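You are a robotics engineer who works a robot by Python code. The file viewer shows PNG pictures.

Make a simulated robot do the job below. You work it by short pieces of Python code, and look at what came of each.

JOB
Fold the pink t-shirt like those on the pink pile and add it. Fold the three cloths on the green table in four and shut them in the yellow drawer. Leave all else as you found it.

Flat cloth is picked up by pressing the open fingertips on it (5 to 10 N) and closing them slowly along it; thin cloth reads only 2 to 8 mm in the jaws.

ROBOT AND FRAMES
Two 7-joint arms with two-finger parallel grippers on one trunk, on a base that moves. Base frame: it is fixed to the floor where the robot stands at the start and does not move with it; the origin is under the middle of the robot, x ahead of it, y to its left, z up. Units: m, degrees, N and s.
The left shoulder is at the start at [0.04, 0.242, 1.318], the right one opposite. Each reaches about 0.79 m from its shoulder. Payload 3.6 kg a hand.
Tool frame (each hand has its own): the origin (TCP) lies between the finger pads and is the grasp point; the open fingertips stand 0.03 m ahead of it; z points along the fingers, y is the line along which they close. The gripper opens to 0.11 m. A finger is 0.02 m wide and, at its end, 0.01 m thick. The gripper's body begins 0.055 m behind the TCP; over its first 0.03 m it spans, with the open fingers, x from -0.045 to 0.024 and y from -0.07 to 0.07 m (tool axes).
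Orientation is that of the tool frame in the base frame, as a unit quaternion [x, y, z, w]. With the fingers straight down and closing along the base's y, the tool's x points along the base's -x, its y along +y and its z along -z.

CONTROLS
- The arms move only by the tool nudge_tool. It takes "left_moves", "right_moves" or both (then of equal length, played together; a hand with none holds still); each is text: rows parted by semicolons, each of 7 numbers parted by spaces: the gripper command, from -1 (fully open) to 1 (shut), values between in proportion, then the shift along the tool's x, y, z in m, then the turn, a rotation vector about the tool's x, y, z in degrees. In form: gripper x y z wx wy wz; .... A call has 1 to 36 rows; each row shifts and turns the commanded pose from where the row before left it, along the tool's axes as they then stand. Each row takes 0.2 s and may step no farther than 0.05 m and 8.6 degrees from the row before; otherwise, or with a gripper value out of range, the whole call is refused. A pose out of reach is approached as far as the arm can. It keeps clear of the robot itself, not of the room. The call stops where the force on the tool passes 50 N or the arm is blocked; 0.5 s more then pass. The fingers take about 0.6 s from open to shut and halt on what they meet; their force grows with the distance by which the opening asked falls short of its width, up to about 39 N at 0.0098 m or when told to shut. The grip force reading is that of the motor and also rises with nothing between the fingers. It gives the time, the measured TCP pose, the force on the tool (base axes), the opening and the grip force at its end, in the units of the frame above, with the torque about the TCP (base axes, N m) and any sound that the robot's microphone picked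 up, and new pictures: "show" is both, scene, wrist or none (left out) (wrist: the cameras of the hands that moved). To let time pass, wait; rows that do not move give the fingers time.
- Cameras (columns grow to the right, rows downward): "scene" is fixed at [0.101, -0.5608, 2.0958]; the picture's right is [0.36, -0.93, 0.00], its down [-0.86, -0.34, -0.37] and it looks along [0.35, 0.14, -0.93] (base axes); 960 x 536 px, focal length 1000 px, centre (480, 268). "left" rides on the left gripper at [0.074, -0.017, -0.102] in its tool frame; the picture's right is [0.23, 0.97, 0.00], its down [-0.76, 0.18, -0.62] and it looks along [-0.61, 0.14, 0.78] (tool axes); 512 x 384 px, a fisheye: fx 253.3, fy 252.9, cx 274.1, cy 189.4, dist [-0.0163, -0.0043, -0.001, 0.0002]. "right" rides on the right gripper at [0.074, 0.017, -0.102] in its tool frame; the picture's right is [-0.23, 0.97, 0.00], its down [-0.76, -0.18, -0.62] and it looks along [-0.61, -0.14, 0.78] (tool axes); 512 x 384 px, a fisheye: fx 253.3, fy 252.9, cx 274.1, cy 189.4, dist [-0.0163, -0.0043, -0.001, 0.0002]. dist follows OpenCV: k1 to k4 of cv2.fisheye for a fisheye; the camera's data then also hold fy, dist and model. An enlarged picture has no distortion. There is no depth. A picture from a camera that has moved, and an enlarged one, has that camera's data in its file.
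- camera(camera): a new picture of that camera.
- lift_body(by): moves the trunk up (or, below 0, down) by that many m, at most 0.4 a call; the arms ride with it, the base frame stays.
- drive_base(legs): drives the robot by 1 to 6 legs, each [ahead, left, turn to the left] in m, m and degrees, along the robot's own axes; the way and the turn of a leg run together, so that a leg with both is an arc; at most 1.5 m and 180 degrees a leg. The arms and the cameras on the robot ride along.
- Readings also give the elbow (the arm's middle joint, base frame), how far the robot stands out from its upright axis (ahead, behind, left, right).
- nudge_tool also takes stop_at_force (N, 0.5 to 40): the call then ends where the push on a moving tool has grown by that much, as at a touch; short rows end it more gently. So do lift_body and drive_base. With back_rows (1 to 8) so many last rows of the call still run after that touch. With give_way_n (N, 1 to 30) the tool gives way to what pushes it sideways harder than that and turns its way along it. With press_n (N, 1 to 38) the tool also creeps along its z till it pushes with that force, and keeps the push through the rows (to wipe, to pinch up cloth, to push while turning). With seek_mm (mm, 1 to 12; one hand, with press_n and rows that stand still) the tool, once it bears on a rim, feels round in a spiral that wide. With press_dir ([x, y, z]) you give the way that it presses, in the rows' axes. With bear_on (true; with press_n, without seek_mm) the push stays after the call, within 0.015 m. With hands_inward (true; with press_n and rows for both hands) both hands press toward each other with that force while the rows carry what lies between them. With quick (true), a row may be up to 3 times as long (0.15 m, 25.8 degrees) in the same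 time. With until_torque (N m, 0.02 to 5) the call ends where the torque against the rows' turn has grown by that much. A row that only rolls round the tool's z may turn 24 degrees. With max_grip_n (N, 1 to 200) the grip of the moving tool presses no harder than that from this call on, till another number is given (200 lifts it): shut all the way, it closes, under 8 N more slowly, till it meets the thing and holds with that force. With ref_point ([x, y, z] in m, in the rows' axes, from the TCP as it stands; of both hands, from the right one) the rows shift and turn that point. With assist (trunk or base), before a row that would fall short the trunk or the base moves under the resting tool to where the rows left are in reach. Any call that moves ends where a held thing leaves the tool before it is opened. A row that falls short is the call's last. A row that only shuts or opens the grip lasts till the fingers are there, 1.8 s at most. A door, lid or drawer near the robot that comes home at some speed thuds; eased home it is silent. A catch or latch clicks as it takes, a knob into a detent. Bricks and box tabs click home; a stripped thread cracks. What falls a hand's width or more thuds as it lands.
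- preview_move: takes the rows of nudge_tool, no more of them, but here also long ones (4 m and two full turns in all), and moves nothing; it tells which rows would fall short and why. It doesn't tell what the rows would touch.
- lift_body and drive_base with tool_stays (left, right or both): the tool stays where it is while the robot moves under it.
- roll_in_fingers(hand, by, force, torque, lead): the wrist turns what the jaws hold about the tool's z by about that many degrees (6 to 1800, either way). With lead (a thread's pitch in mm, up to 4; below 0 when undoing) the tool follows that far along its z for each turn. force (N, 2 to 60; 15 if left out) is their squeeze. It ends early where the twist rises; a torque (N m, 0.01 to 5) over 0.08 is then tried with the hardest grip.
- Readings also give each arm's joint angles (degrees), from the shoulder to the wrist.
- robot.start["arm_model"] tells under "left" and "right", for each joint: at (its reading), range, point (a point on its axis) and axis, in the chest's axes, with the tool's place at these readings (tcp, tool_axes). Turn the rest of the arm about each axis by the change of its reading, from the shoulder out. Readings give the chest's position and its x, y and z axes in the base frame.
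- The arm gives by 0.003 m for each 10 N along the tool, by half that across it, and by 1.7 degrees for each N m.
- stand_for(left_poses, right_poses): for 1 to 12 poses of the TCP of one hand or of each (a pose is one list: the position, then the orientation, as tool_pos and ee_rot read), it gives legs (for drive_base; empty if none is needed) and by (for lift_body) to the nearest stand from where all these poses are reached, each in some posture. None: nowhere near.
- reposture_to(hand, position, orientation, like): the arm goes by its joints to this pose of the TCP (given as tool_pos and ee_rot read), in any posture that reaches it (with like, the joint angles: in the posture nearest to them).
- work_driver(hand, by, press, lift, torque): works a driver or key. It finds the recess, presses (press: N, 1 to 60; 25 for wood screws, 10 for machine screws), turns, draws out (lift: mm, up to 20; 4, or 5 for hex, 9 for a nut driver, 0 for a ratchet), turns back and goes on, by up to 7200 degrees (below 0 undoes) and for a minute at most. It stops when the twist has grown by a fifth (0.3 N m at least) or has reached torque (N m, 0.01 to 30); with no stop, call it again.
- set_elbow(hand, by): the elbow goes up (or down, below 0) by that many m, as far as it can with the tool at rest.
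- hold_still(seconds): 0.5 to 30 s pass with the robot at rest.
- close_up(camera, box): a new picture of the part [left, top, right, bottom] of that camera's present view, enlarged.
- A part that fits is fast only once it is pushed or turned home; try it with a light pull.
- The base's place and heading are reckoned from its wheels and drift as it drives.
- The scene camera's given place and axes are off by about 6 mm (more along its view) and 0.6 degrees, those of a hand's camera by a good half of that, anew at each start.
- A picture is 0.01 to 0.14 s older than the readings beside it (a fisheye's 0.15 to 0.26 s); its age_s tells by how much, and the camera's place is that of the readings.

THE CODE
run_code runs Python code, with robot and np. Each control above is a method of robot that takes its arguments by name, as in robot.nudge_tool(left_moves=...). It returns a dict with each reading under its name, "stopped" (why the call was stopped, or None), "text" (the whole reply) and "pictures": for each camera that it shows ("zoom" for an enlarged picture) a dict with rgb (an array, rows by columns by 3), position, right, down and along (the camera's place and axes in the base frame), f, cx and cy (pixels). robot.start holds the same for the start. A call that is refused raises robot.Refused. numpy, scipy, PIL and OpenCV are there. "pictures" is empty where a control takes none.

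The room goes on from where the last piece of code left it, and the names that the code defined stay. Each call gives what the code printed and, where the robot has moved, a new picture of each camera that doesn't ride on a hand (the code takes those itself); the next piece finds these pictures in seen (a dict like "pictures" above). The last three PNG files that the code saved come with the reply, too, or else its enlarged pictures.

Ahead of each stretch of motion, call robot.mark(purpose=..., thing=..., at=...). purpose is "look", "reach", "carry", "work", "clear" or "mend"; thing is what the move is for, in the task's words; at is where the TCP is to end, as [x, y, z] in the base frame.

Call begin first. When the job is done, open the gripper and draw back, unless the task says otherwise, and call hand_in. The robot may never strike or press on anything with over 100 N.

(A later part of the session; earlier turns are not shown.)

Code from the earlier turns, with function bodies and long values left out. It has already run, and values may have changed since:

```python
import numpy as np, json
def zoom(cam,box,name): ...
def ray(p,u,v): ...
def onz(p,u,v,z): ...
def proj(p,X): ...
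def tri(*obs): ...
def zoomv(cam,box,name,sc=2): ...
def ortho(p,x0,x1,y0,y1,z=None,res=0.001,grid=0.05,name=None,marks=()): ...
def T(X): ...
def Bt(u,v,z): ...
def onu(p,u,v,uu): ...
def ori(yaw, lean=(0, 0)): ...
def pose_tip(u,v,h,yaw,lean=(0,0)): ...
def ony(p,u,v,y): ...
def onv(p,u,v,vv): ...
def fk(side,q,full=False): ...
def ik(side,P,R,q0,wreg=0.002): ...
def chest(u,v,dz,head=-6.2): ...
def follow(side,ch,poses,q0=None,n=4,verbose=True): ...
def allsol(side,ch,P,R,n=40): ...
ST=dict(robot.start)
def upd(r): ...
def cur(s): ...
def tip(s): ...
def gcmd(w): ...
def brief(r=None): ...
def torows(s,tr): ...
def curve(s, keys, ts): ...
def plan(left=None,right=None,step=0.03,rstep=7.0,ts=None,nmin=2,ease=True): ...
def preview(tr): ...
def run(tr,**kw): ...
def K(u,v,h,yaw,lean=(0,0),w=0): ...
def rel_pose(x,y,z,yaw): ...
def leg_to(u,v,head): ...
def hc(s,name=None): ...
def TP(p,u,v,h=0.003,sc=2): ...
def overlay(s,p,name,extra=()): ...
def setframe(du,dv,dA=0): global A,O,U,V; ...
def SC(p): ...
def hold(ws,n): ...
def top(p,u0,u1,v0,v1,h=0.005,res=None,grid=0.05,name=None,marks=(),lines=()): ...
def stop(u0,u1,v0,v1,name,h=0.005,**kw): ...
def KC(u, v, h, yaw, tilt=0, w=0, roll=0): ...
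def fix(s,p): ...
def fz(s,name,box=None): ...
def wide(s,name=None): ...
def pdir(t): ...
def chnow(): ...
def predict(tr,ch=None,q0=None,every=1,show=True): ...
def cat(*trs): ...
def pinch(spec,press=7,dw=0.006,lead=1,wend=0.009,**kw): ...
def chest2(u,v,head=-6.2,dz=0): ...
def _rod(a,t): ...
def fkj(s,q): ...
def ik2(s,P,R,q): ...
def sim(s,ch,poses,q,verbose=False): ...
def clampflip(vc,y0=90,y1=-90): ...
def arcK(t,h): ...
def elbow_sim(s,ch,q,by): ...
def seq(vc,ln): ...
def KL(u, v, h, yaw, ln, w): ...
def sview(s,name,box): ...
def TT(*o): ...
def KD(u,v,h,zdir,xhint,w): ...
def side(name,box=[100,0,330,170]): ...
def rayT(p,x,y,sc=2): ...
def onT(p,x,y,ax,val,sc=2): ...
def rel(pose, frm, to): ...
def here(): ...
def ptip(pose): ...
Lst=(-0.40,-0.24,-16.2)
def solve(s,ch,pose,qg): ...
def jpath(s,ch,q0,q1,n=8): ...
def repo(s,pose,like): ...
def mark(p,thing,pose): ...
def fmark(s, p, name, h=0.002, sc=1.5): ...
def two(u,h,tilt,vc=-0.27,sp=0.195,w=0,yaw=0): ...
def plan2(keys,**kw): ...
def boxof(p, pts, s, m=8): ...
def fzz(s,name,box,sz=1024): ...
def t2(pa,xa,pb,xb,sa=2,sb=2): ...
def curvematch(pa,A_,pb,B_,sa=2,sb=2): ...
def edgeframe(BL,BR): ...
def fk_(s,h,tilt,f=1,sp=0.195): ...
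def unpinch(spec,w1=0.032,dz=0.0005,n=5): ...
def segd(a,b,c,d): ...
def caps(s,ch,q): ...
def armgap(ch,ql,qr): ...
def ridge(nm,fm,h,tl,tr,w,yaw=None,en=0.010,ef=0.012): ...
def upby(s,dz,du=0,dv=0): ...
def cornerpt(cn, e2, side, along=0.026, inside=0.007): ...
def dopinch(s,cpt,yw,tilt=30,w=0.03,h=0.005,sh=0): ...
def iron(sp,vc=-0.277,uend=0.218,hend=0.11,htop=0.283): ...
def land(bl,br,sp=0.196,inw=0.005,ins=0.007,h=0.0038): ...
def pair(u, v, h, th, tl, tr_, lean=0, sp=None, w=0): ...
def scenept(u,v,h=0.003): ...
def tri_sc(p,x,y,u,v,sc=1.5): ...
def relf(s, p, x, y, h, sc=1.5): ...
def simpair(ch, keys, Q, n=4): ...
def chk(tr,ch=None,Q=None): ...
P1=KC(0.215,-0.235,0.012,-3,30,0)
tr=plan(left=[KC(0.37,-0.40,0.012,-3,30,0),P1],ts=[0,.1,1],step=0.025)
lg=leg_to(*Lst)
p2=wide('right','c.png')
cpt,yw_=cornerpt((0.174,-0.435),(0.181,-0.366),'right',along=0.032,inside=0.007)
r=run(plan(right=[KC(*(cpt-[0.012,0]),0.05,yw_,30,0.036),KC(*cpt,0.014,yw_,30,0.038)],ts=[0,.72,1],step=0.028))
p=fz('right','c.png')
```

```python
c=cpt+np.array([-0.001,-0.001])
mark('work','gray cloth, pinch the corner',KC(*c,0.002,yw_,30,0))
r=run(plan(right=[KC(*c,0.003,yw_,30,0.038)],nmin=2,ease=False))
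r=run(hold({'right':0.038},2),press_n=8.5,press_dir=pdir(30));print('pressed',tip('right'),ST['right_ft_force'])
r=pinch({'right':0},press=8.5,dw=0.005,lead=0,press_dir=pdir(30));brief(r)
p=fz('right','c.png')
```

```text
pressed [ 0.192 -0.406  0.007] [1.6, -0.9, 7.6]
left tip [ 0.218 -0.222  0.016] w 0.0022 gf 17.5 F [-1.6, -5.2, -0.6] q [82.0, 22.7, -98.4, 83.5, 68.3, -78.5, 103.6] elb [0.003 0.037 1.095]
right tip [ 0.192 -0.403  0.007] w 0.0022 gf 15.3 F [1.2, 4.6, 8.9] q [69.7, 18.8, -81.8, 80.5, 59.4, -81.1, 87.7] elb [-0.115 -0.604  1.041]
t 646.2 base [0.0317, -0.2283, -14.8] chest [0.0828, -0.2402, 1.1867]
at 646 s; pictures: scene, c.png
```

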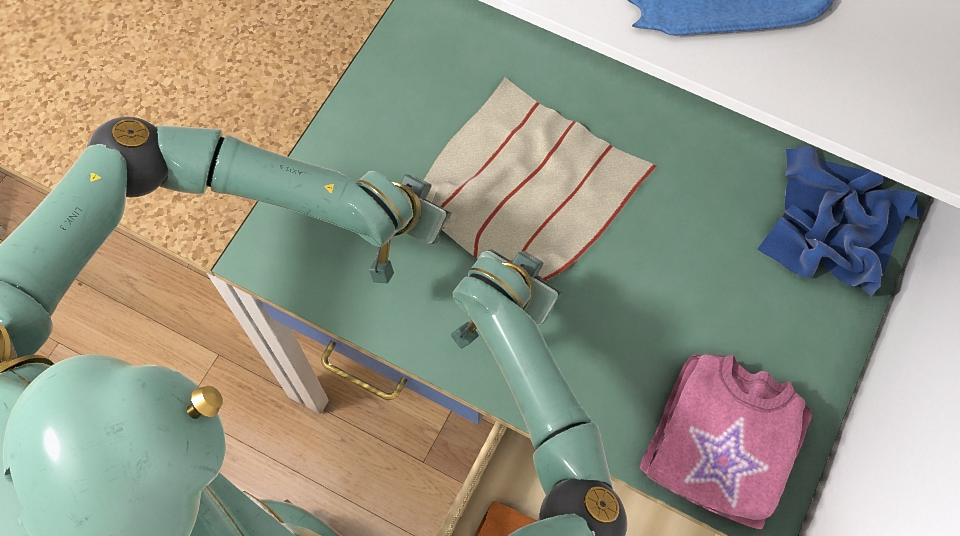

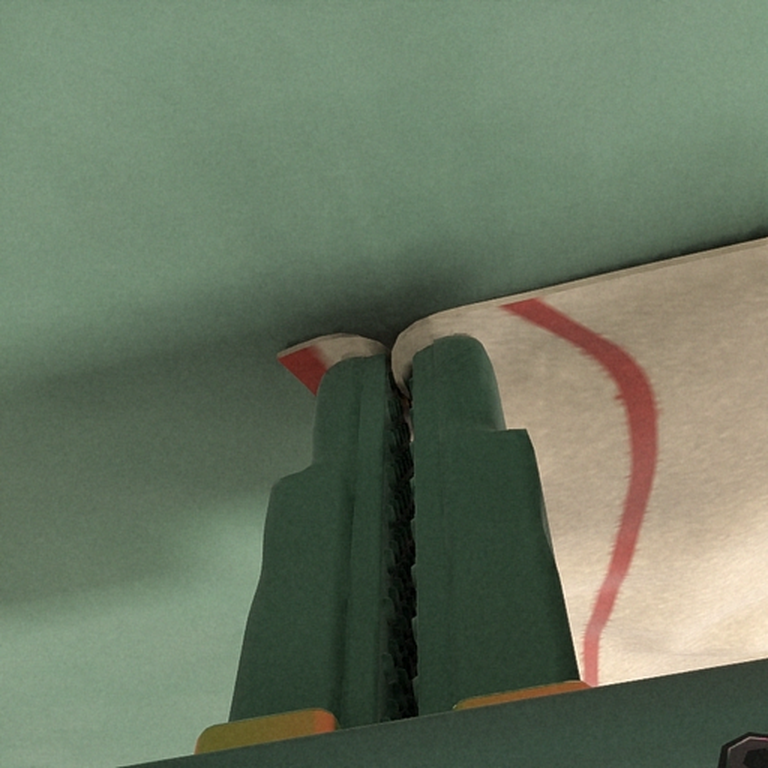

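```python
sp=0.175
keys=[two(0.185,0.035,30,-0.31,0.174,0,-7),two(0.115,0.14,29,-0.295,0.174,0,-3),two(0.02,0.292,27,-0.278,sp)]
mark('work','gray cloth, hang it by two corners',keys[-1][0])
tr=plan2(keys,ts=[0,.12,.5,1],step=0.026);chk(tr)
r=run(tr);brief(r)
pl=wide('left','b.png');pr=wide('right','c.png')
```

```text
{'err': 0, 'mar': 14, 'gap': (np.float64(0.001), 'body', 'body'), 'elb': -0.647, 'step': 6} {'left': [125.0, 33.0, -93.0, 130.0, 125.0, -112.0, 142.0], 'right': [107.0, 27.0, -76.0, 123.0, 121.0, -123.0, 127.0]} rows 15
left tip [ 0.029 -0.192  0.296] w 0.0022 gf 17.3 F [0.0, 0.6, -0.4] q [125.5, 32.5, -93.3, 130.0, 125.4, -112.5, 142.3] elb [-0.026  0.091  1.309]
right tip [ 0.03  -0.365  0.292] w 0.0022 gf 15.5 F [0.2, 0.4, 0.5] q [107.2, 26.1, -77.5, 122.3, 120.9, -122.8, 127.9] elb [-0.101 -0.644  1.235]
t 649.7 base [0.0316, -0.2283, -14.8] chest [0.0832, -0.2404, 1.1865]
at 650 s; pictures: scene, b.png, c.png
```

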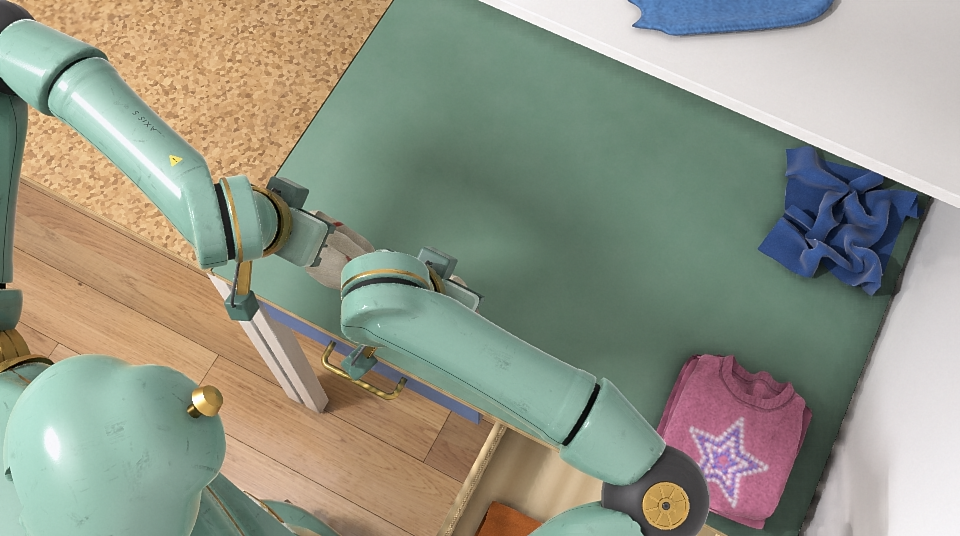

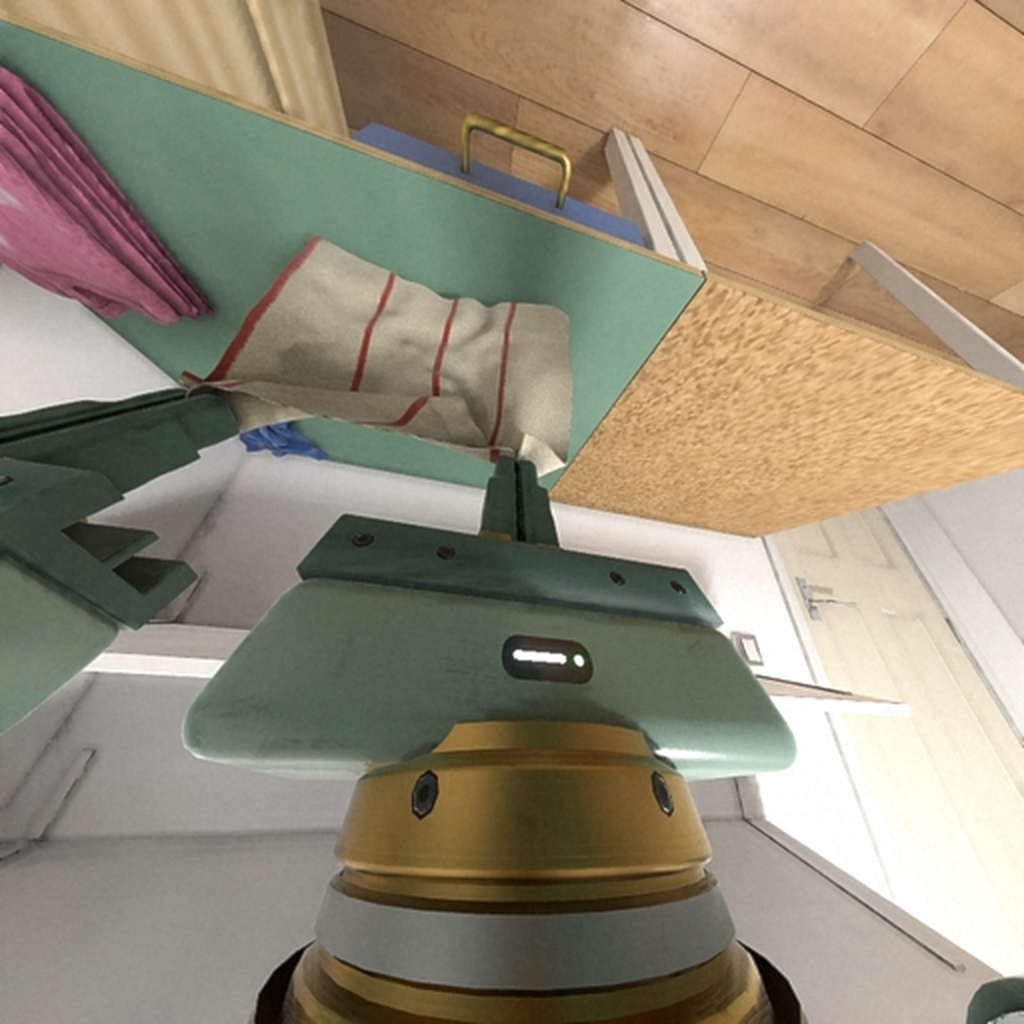

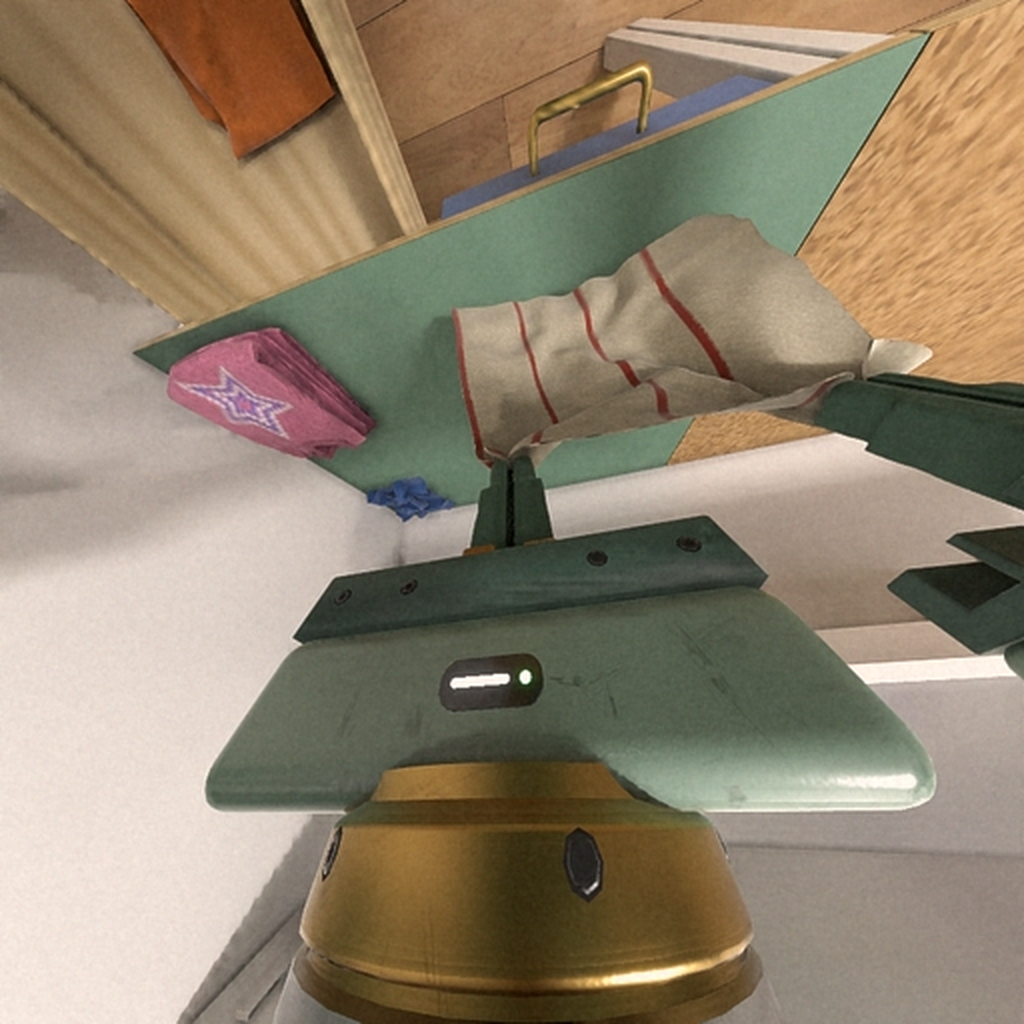

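```python
sp=0.177
keys,tr=iron(sp)
mark('work','gray cloth, lay it flat',keys[-1][0])
r=run(tr);brief(r)
ps=stop(-0.04,0.3,-0.45,-0.11,'a.png')
pl=wide('left','b.png');pr=wide('right','c.png')
```

```text
left tip [ 0.226 -0.188  0.112] w 0.0022 gf 17.0 F [-0.1, -0.4, -0.2] q [92.5, 28.4, -93.0, 86.6, 91.6, -90.7, 97.6] elb [0.008 0.066 1.152]
right tip [ 0.227 -0.364  0.114] w 0.0022 gf 15.2 F [0.1, 1.1, 0.4] q [81.3, 8.2, -72.9, 67.0, 82.5, -97.3, 76.1] elb [-0.074 -0.553  1.099]
t 656.7 base [0.0317, -0.2283, -14.8] chest [0.0834, -0.2404, 1.1861]
at 657 s; pictures: scene, a.png, b.png, c.png
```

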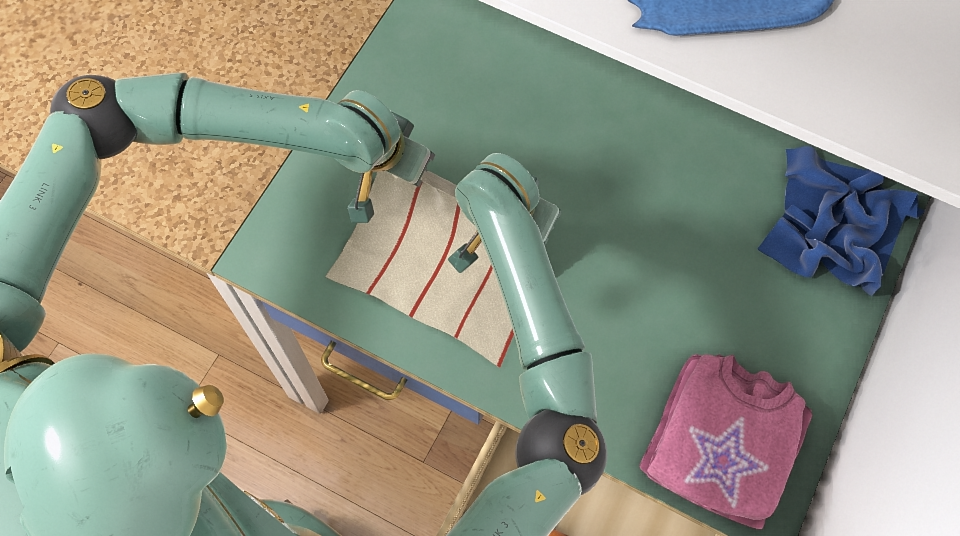

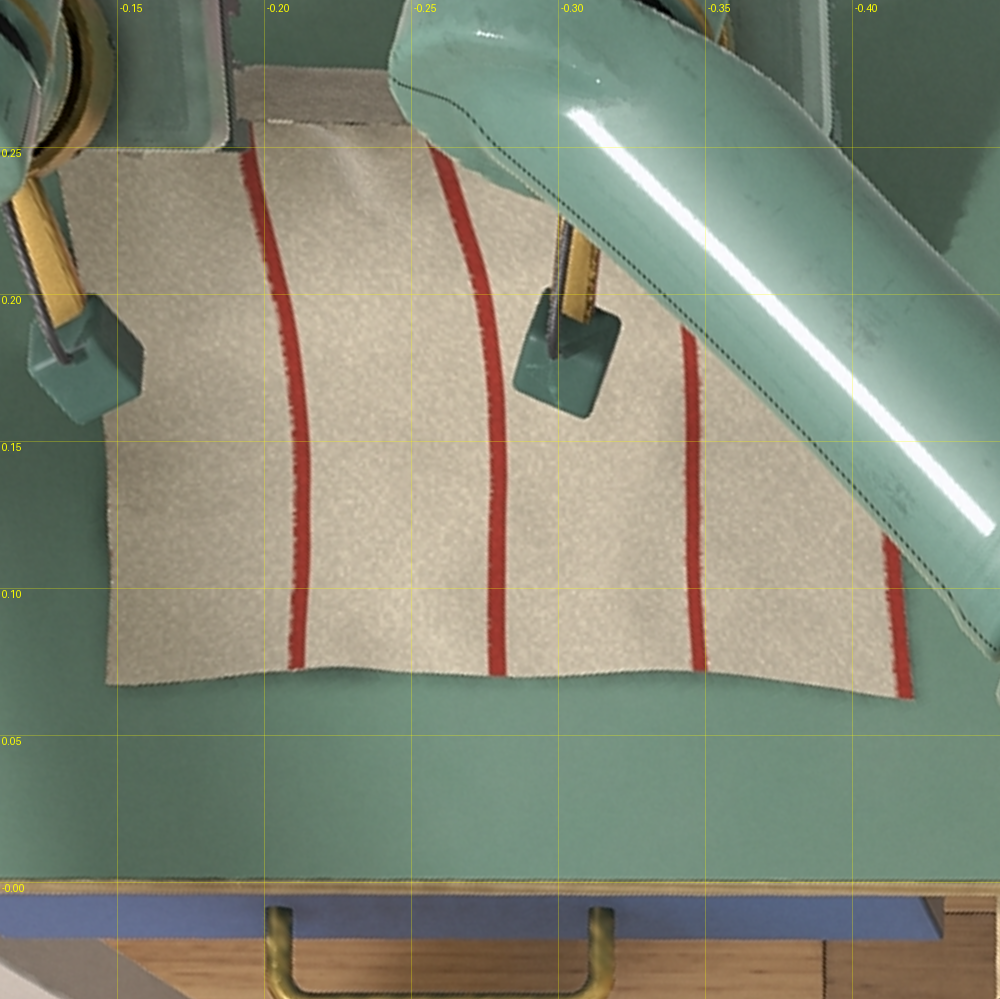

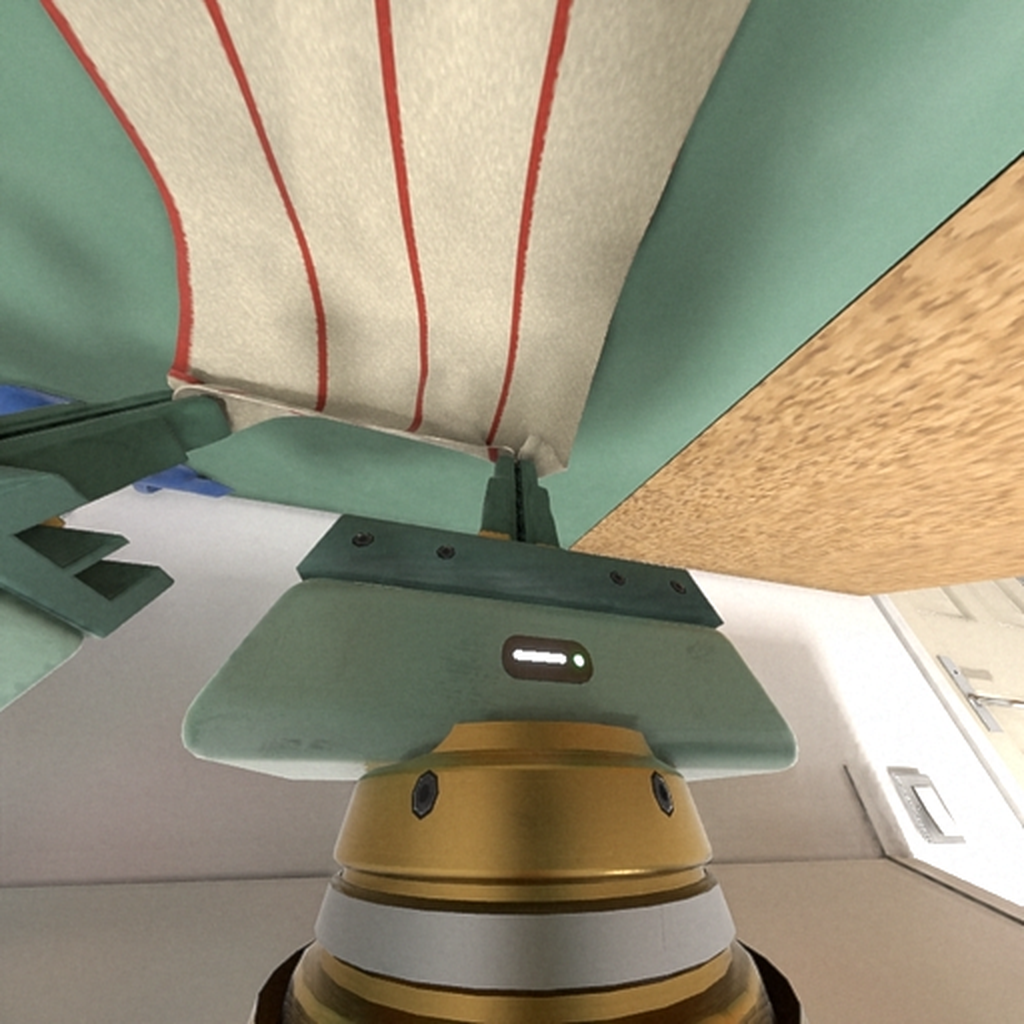

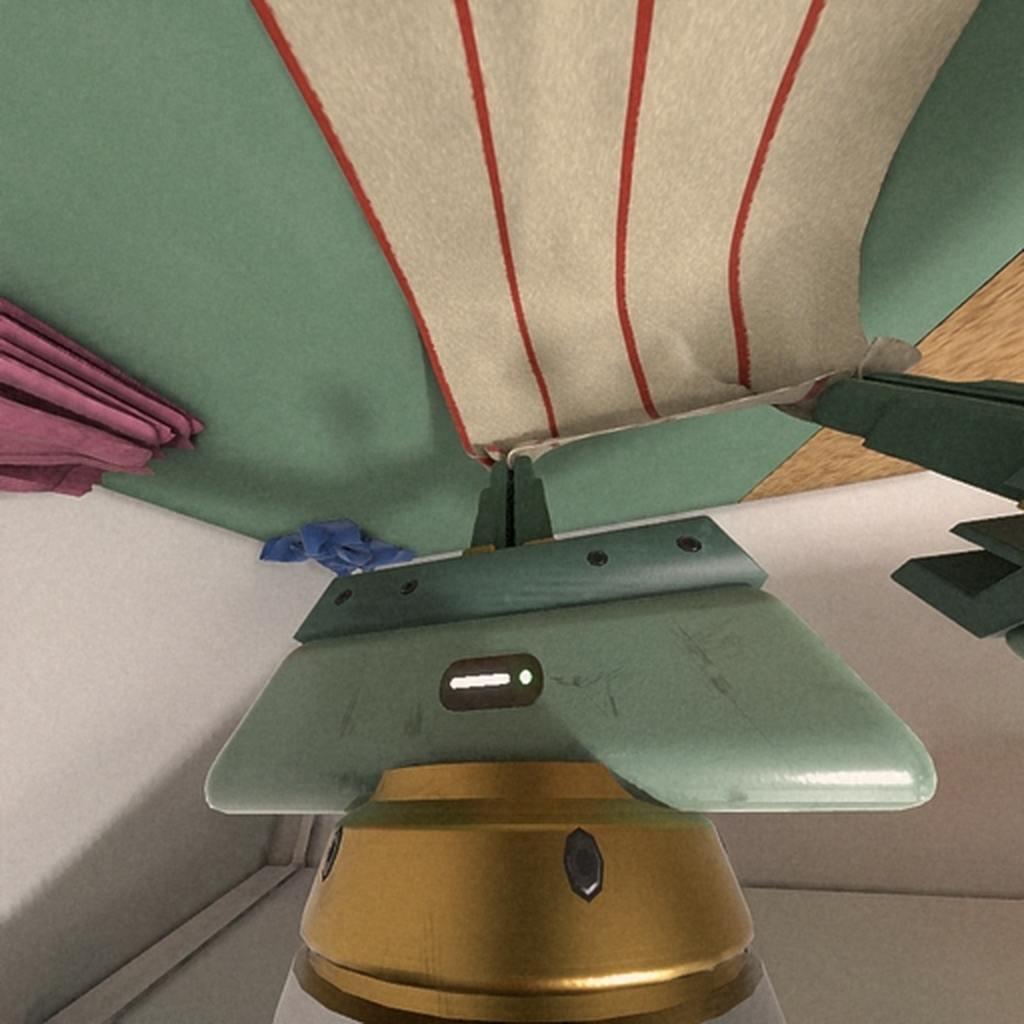

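```python
vc=-0.282;sp=0.176
keys=[two(0.172,0.097,27,vc,sp),two(0.125,0.06,30,vc,sp),two(0.097,0.022,30,vc,sp)]
mark('work','gray cloth, first fold',two(0.09,0.004,30,vc,sp)[0])
r=run(plan2(keys,ts=[0,.33,.7,1],step=0.018));brief(r)
p1=wide('left','b.png');p2=wide('right','c.png')
ps=stop(-0.0,0.32,-0.45,-0.13,'a.png')
```

```text
left tip [ 0.106 -0.194  0.027] w 0.0022 gf 17.7 F [0.0, -0.4, 0.0] q [82.1, 31.4, -103.2, 113.2, 67.0, -96.8, 131.0] elb [-0.008  0.084  1.098]
right tip [ 0.106 -0.37   0.027] w 0.0022 gf 14.6 F [0.2, 1.2, 0.6] q [65.6, 24.2, -81.4, 103.8, 60.7, -96.2, 99.3] elb [-0.136 -0.629  1.026]
t 659.2 base [0.0317, -0.2283, -14.8] chest [0.0833, -0.2403, 1.1861]
at 659 s; pictures: scene, b.png, c.png, a.png
```

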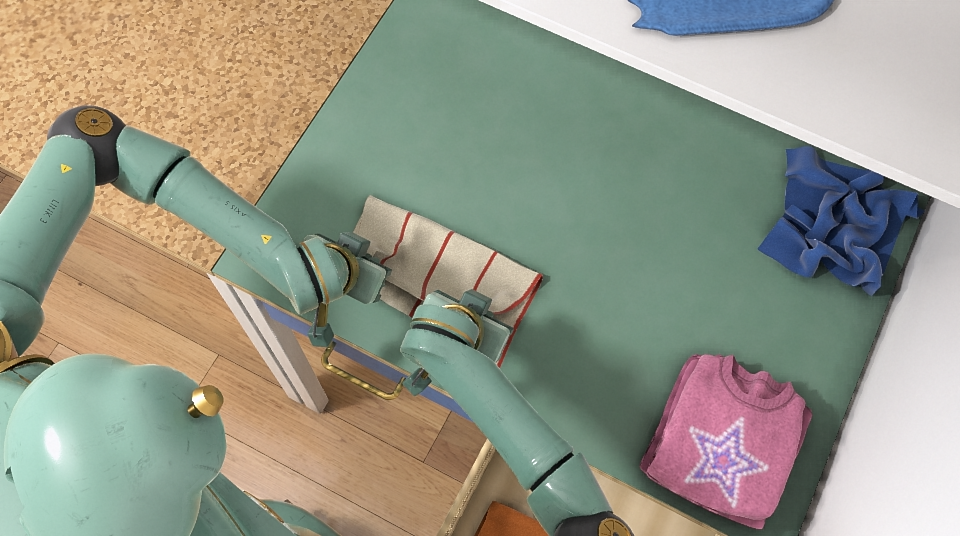

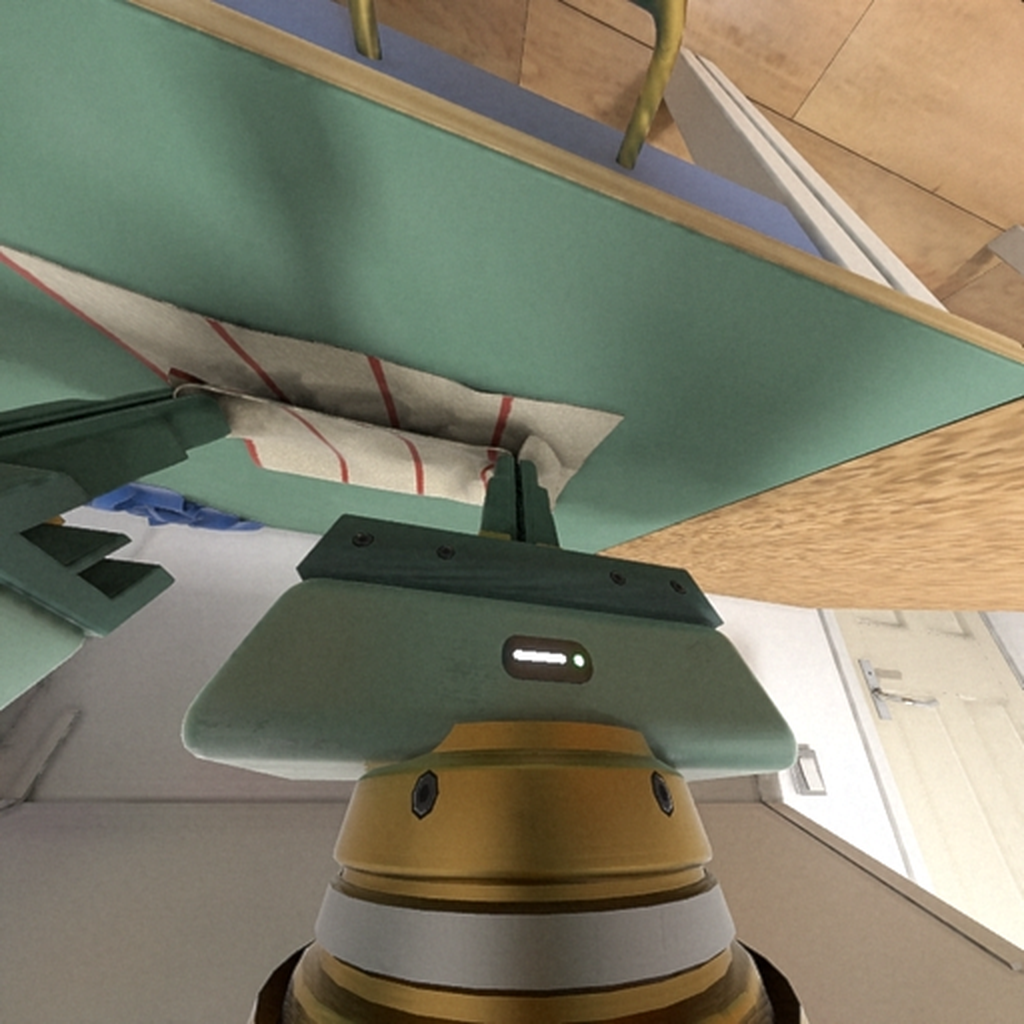

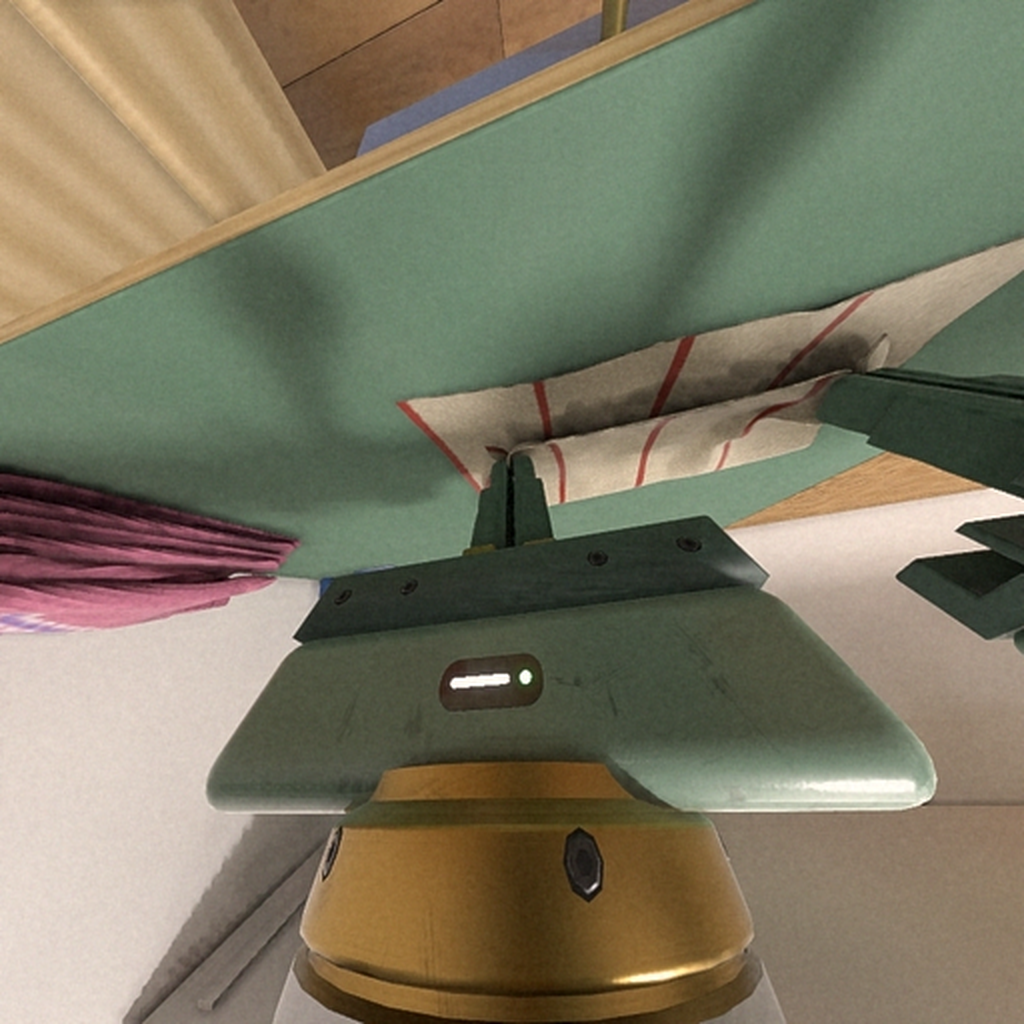

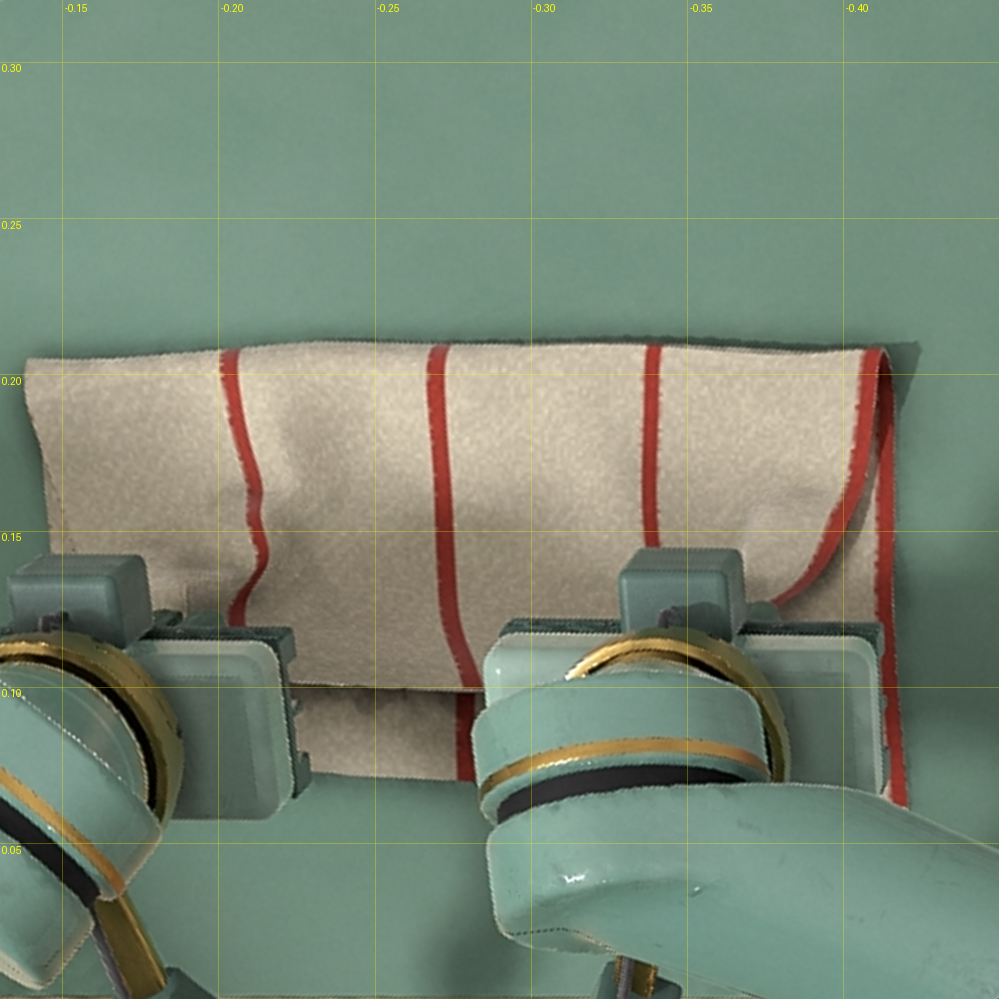

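```python
kL=[KC(0.090,-0.194,0.011,0,30),KC(0.088,-0.195,0.0042,0,30)]
kR=[KC(0.089,-0.37,0.011,0,30),KC(0.087,-0.369,0.0034,0,30)]
r=run(plan(left=kL,right=kR,nmin=3,ease=False));brief(r)
ps=stop(-0.0,0.32,-0.45,-0.13,'a.png')
p1=fz('left','b.png');p2=fz('right','c.png')
```

```text
left tip [ 0.097 -0.195  0.009] w 0.0022 gf 17.1 F [0.1, -0.1, 0.3] q [79.7, 30.8, -104.2, 112.7, 63.7, -96.3, 131.9] elb [-0.011  0.082  1.086]
right tip [ 0.095 -0.369  0.009] w 0.0022 gf 15.3 F [0.2, 0.5, 1.2] q [63.3, 24.5, -82.6, 104.1, 57.5, -95.0, 100.0] elb [-0.143 -0.629  1.016]
t 660.3 base [0.0317, -0.2283, -14.8] chest [0.0832, -0.2403, 1.1861]
at 660 s; pictures: scene, a.png, b.png, c.png
```

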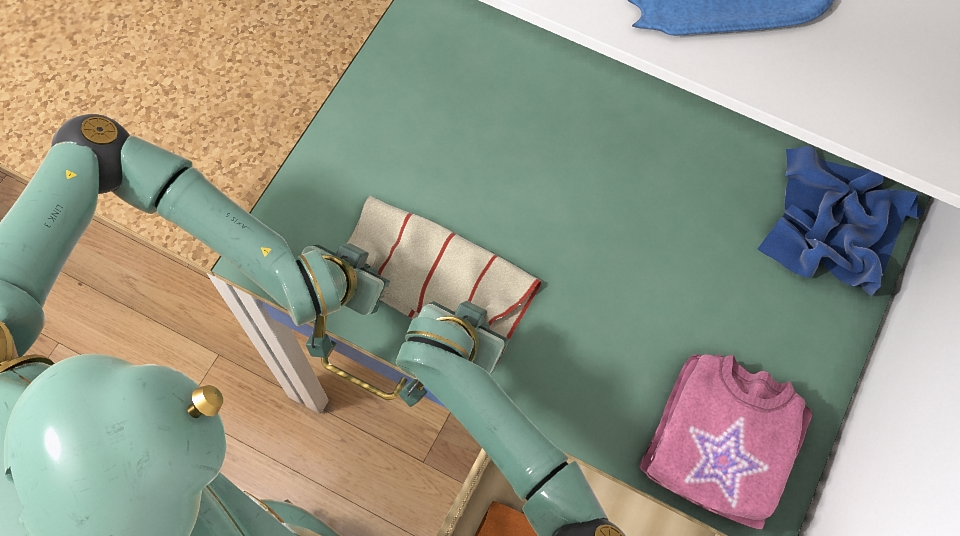

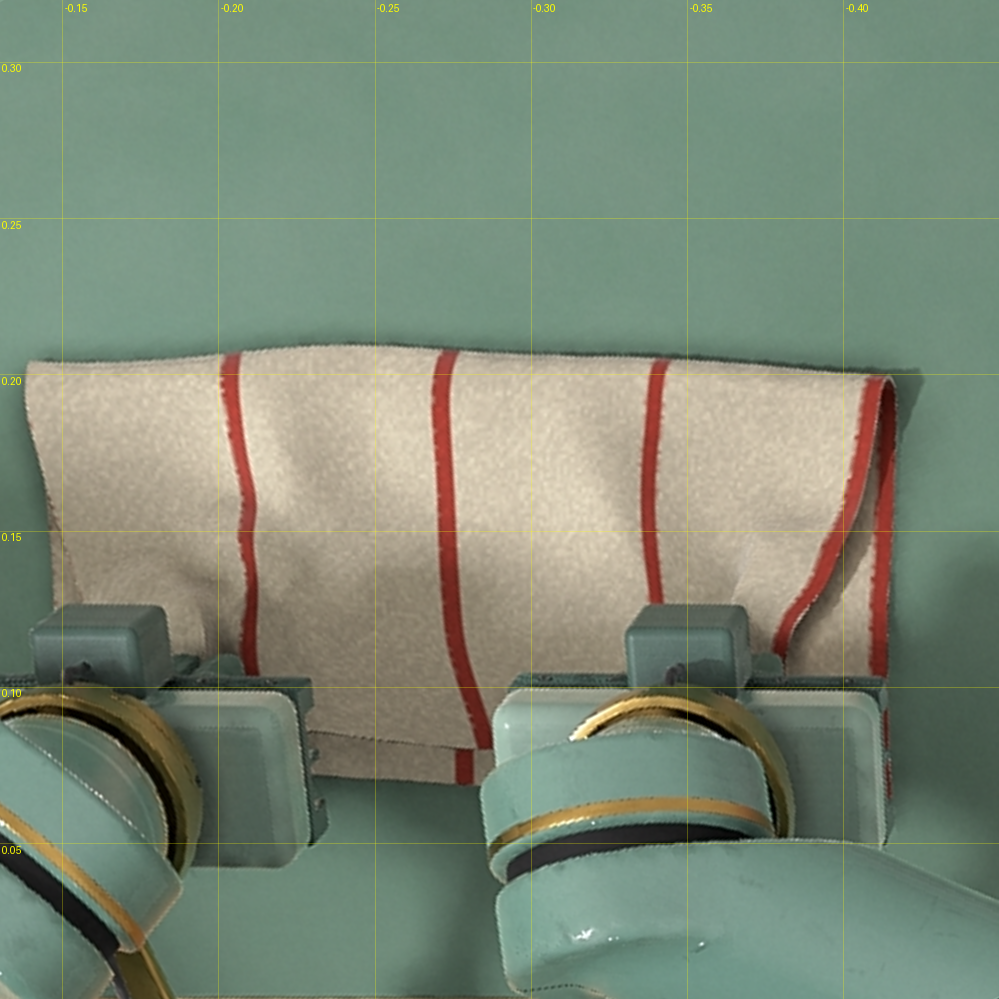

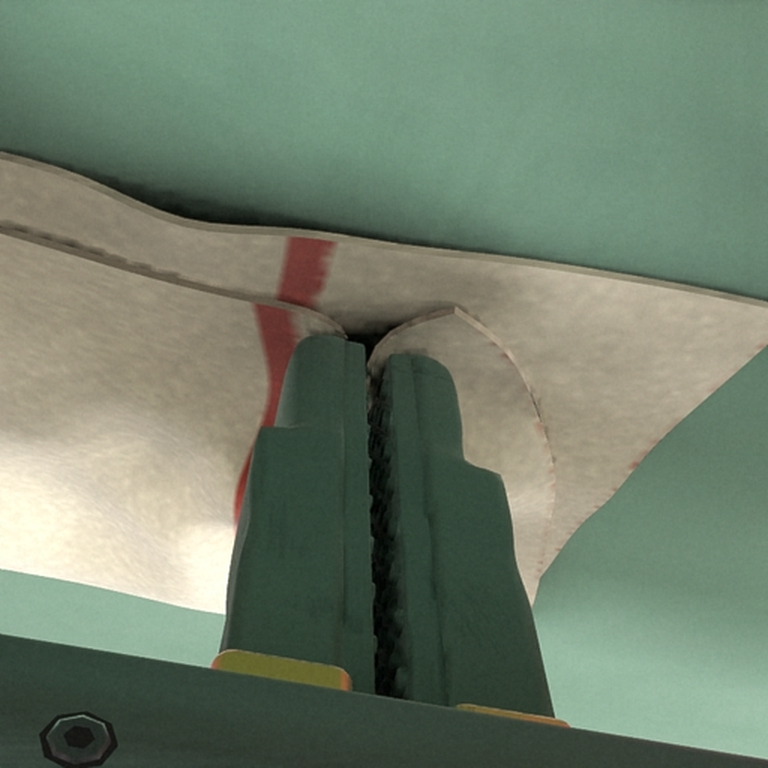

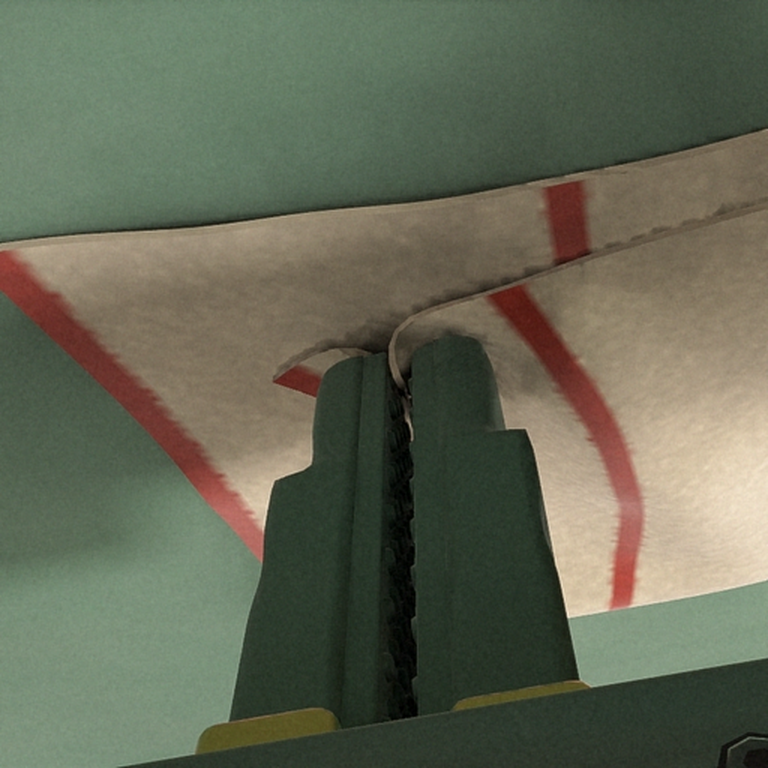

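```python
tr=unpinch({'left':1,'right':-1},w1=0.04,dz=0.0004,n=6)
mark('clear','gray cloth, first fold',KC(0.088,-0.175,0.03,0,30))
r=run(tr);brief(r)
p1=fz('left','b.png');p2=fz('right','c.png')
ps=stop(-0.0,0.32,-0.45,-0.13,'a.png')
```

```text
left tip [ 0.096 -0.176  0.008] w 0.04 gf 0.1 F [0.1, -0.6, 1.7] q [80.2, 34.2, -105.5, 114.8, 62.0, -94.2, 130.9] elb [-0.016  0.099  1.091]
right tip [ 0.095 -0.388  0.008] w 0.0403 gf 0.0 F [0.3, 0.3, 1.1] q [62.9, 27.5, -82.1, 105.1, 57.2, -92.8, 97.9] elb [-0.152 -0.643  1.019]
t 662.1 base [0.0317, -0.2283, -14.8] chest [0.0829, -0.2403, 1.187]
at 662 s; pictures: scene, b.png, c.png, a.png
```

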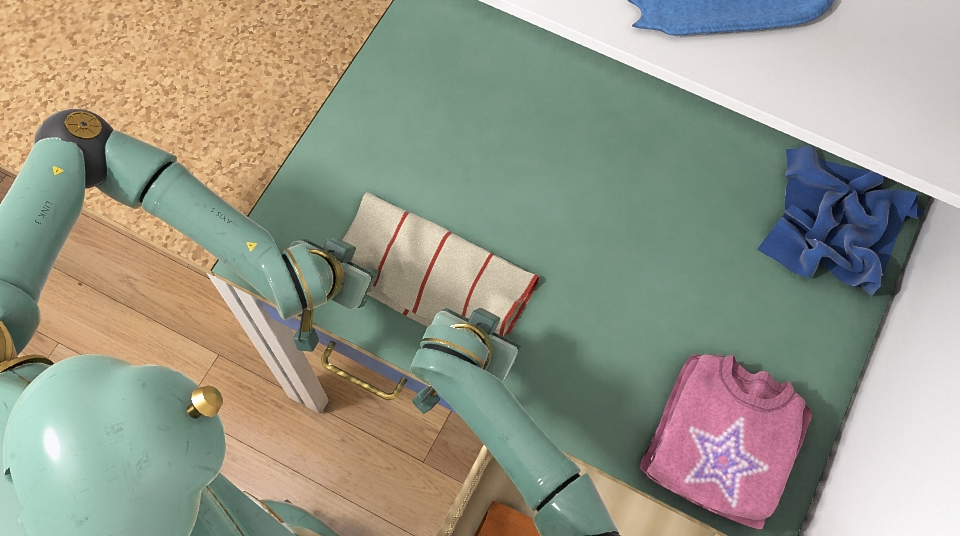

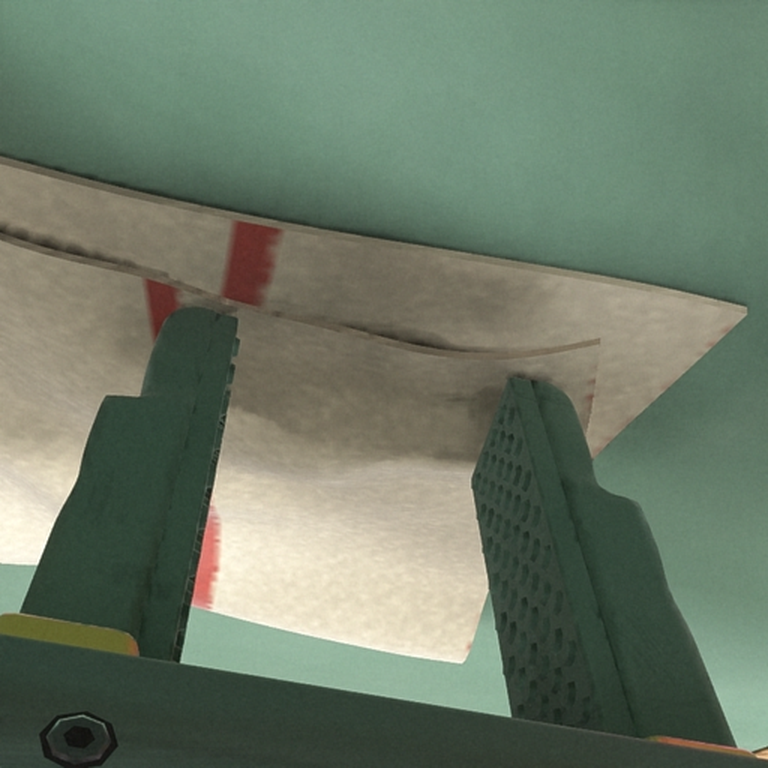

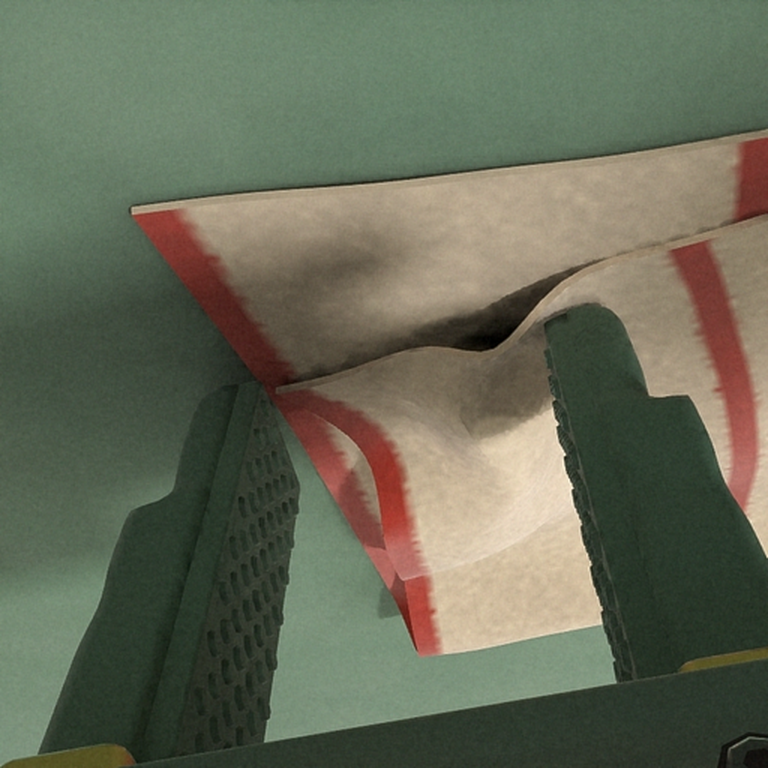

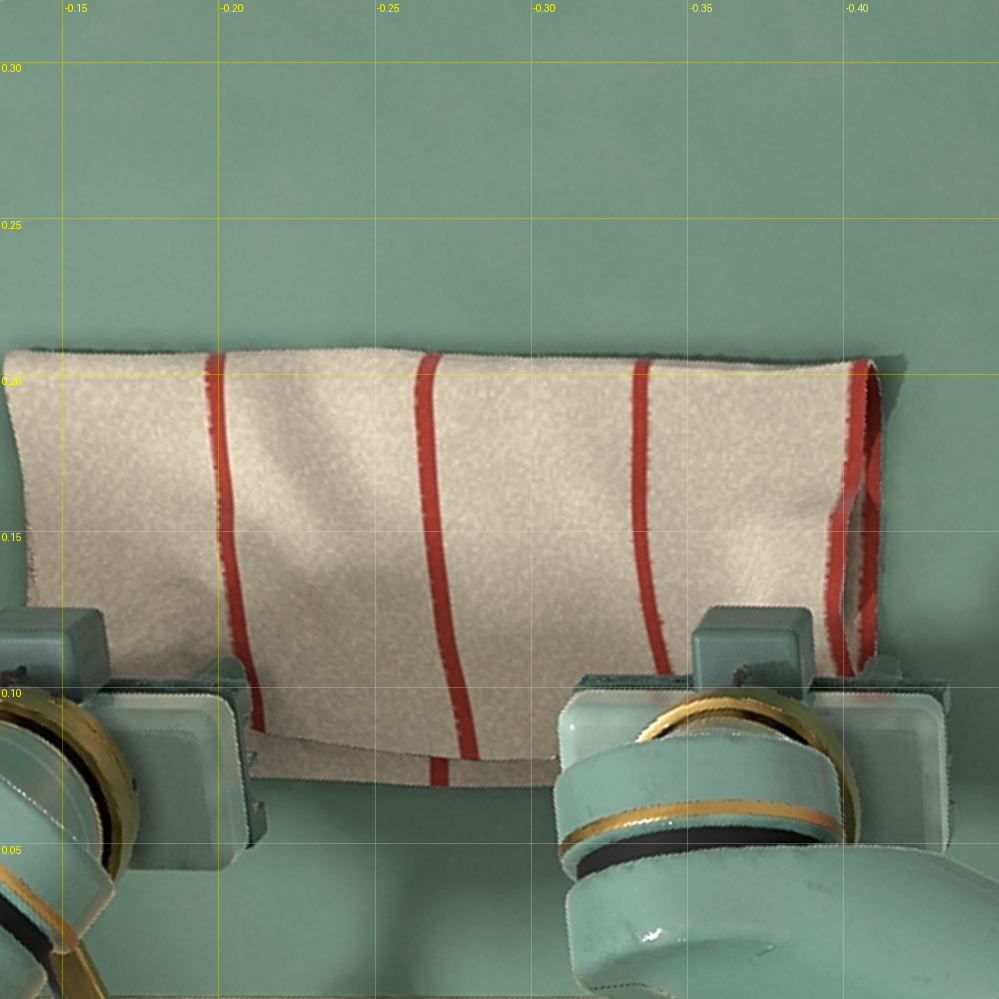

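```python
kL=[KC(0.087,-0.174,0.035,0,27,0.04),KC(0.15,-0.168,0.07,-90,10,0.044),KC(0.193,-0.235,0.06,-160,2,0.048),KC(0.184,-0.269,0.022,-179,0,0.048)]
kR=[KC(0.086,-0.389,0.035,0,30,0.04),KC(0.066,-0.37,0.05,0,28,0.044),KC(0.064,-0.305,0.035,0,26,0.05),KC(0.07,-0.272,0.012,0,26,0.05)]
mark('reach','gray cloth, middle of the strip',kR[-1])
tr=plan(left=kL,right=kR,ts=[0,.1,.5,.85,1],step=0.03,rstep=8.3);chk(tr)
r=run(tr);brief(r)
p1=fz('left','b.png');fmark('left',p1,'b.png');p2=fz('right','c.png');fmark('right',p2,'c.png')
ps=stop(0.0,0.32,-0.44,-0.12,'a.png')
```

```text
{'err': 0, 'mar': 26, 'gap': (np.float64(0.044), 'body', 'body'), 'elb': -0.648, 'step': 7} {'left': [83.0, 7.0, -89.0, 54.0, 107.0, -96.0, -93.0], 'right': [65.0, 8.0, -85.0, 96.0, 65.0, -105.0, 109.0]} rows 24
left tip [ 0.185 -0.268  0.021] w 0.0493 gf 0.1 F [0.4, 0.9, 0.0] q [82.7, 7.3, -89.2, 54.2, 106.7, -95.7, -93.3] elb [ 0.005 -0.048  1.099]
right tip [ 0.079 -0.271  0.016] w 0.0493 gf 0.1 F [-0.1, 0.0, 0.9] q [65.2, 8.1, -84.5, 95.7, 65.4, -105.5, 109.4] elb [-0.111 -0.545  1.015]
t 667.3 base [0.0317, -0.2283, -14.8] chest [0.0833, -0.2401, 1.1864]
at 667 s; pictures: scene, b.png, c.png, a.png
```

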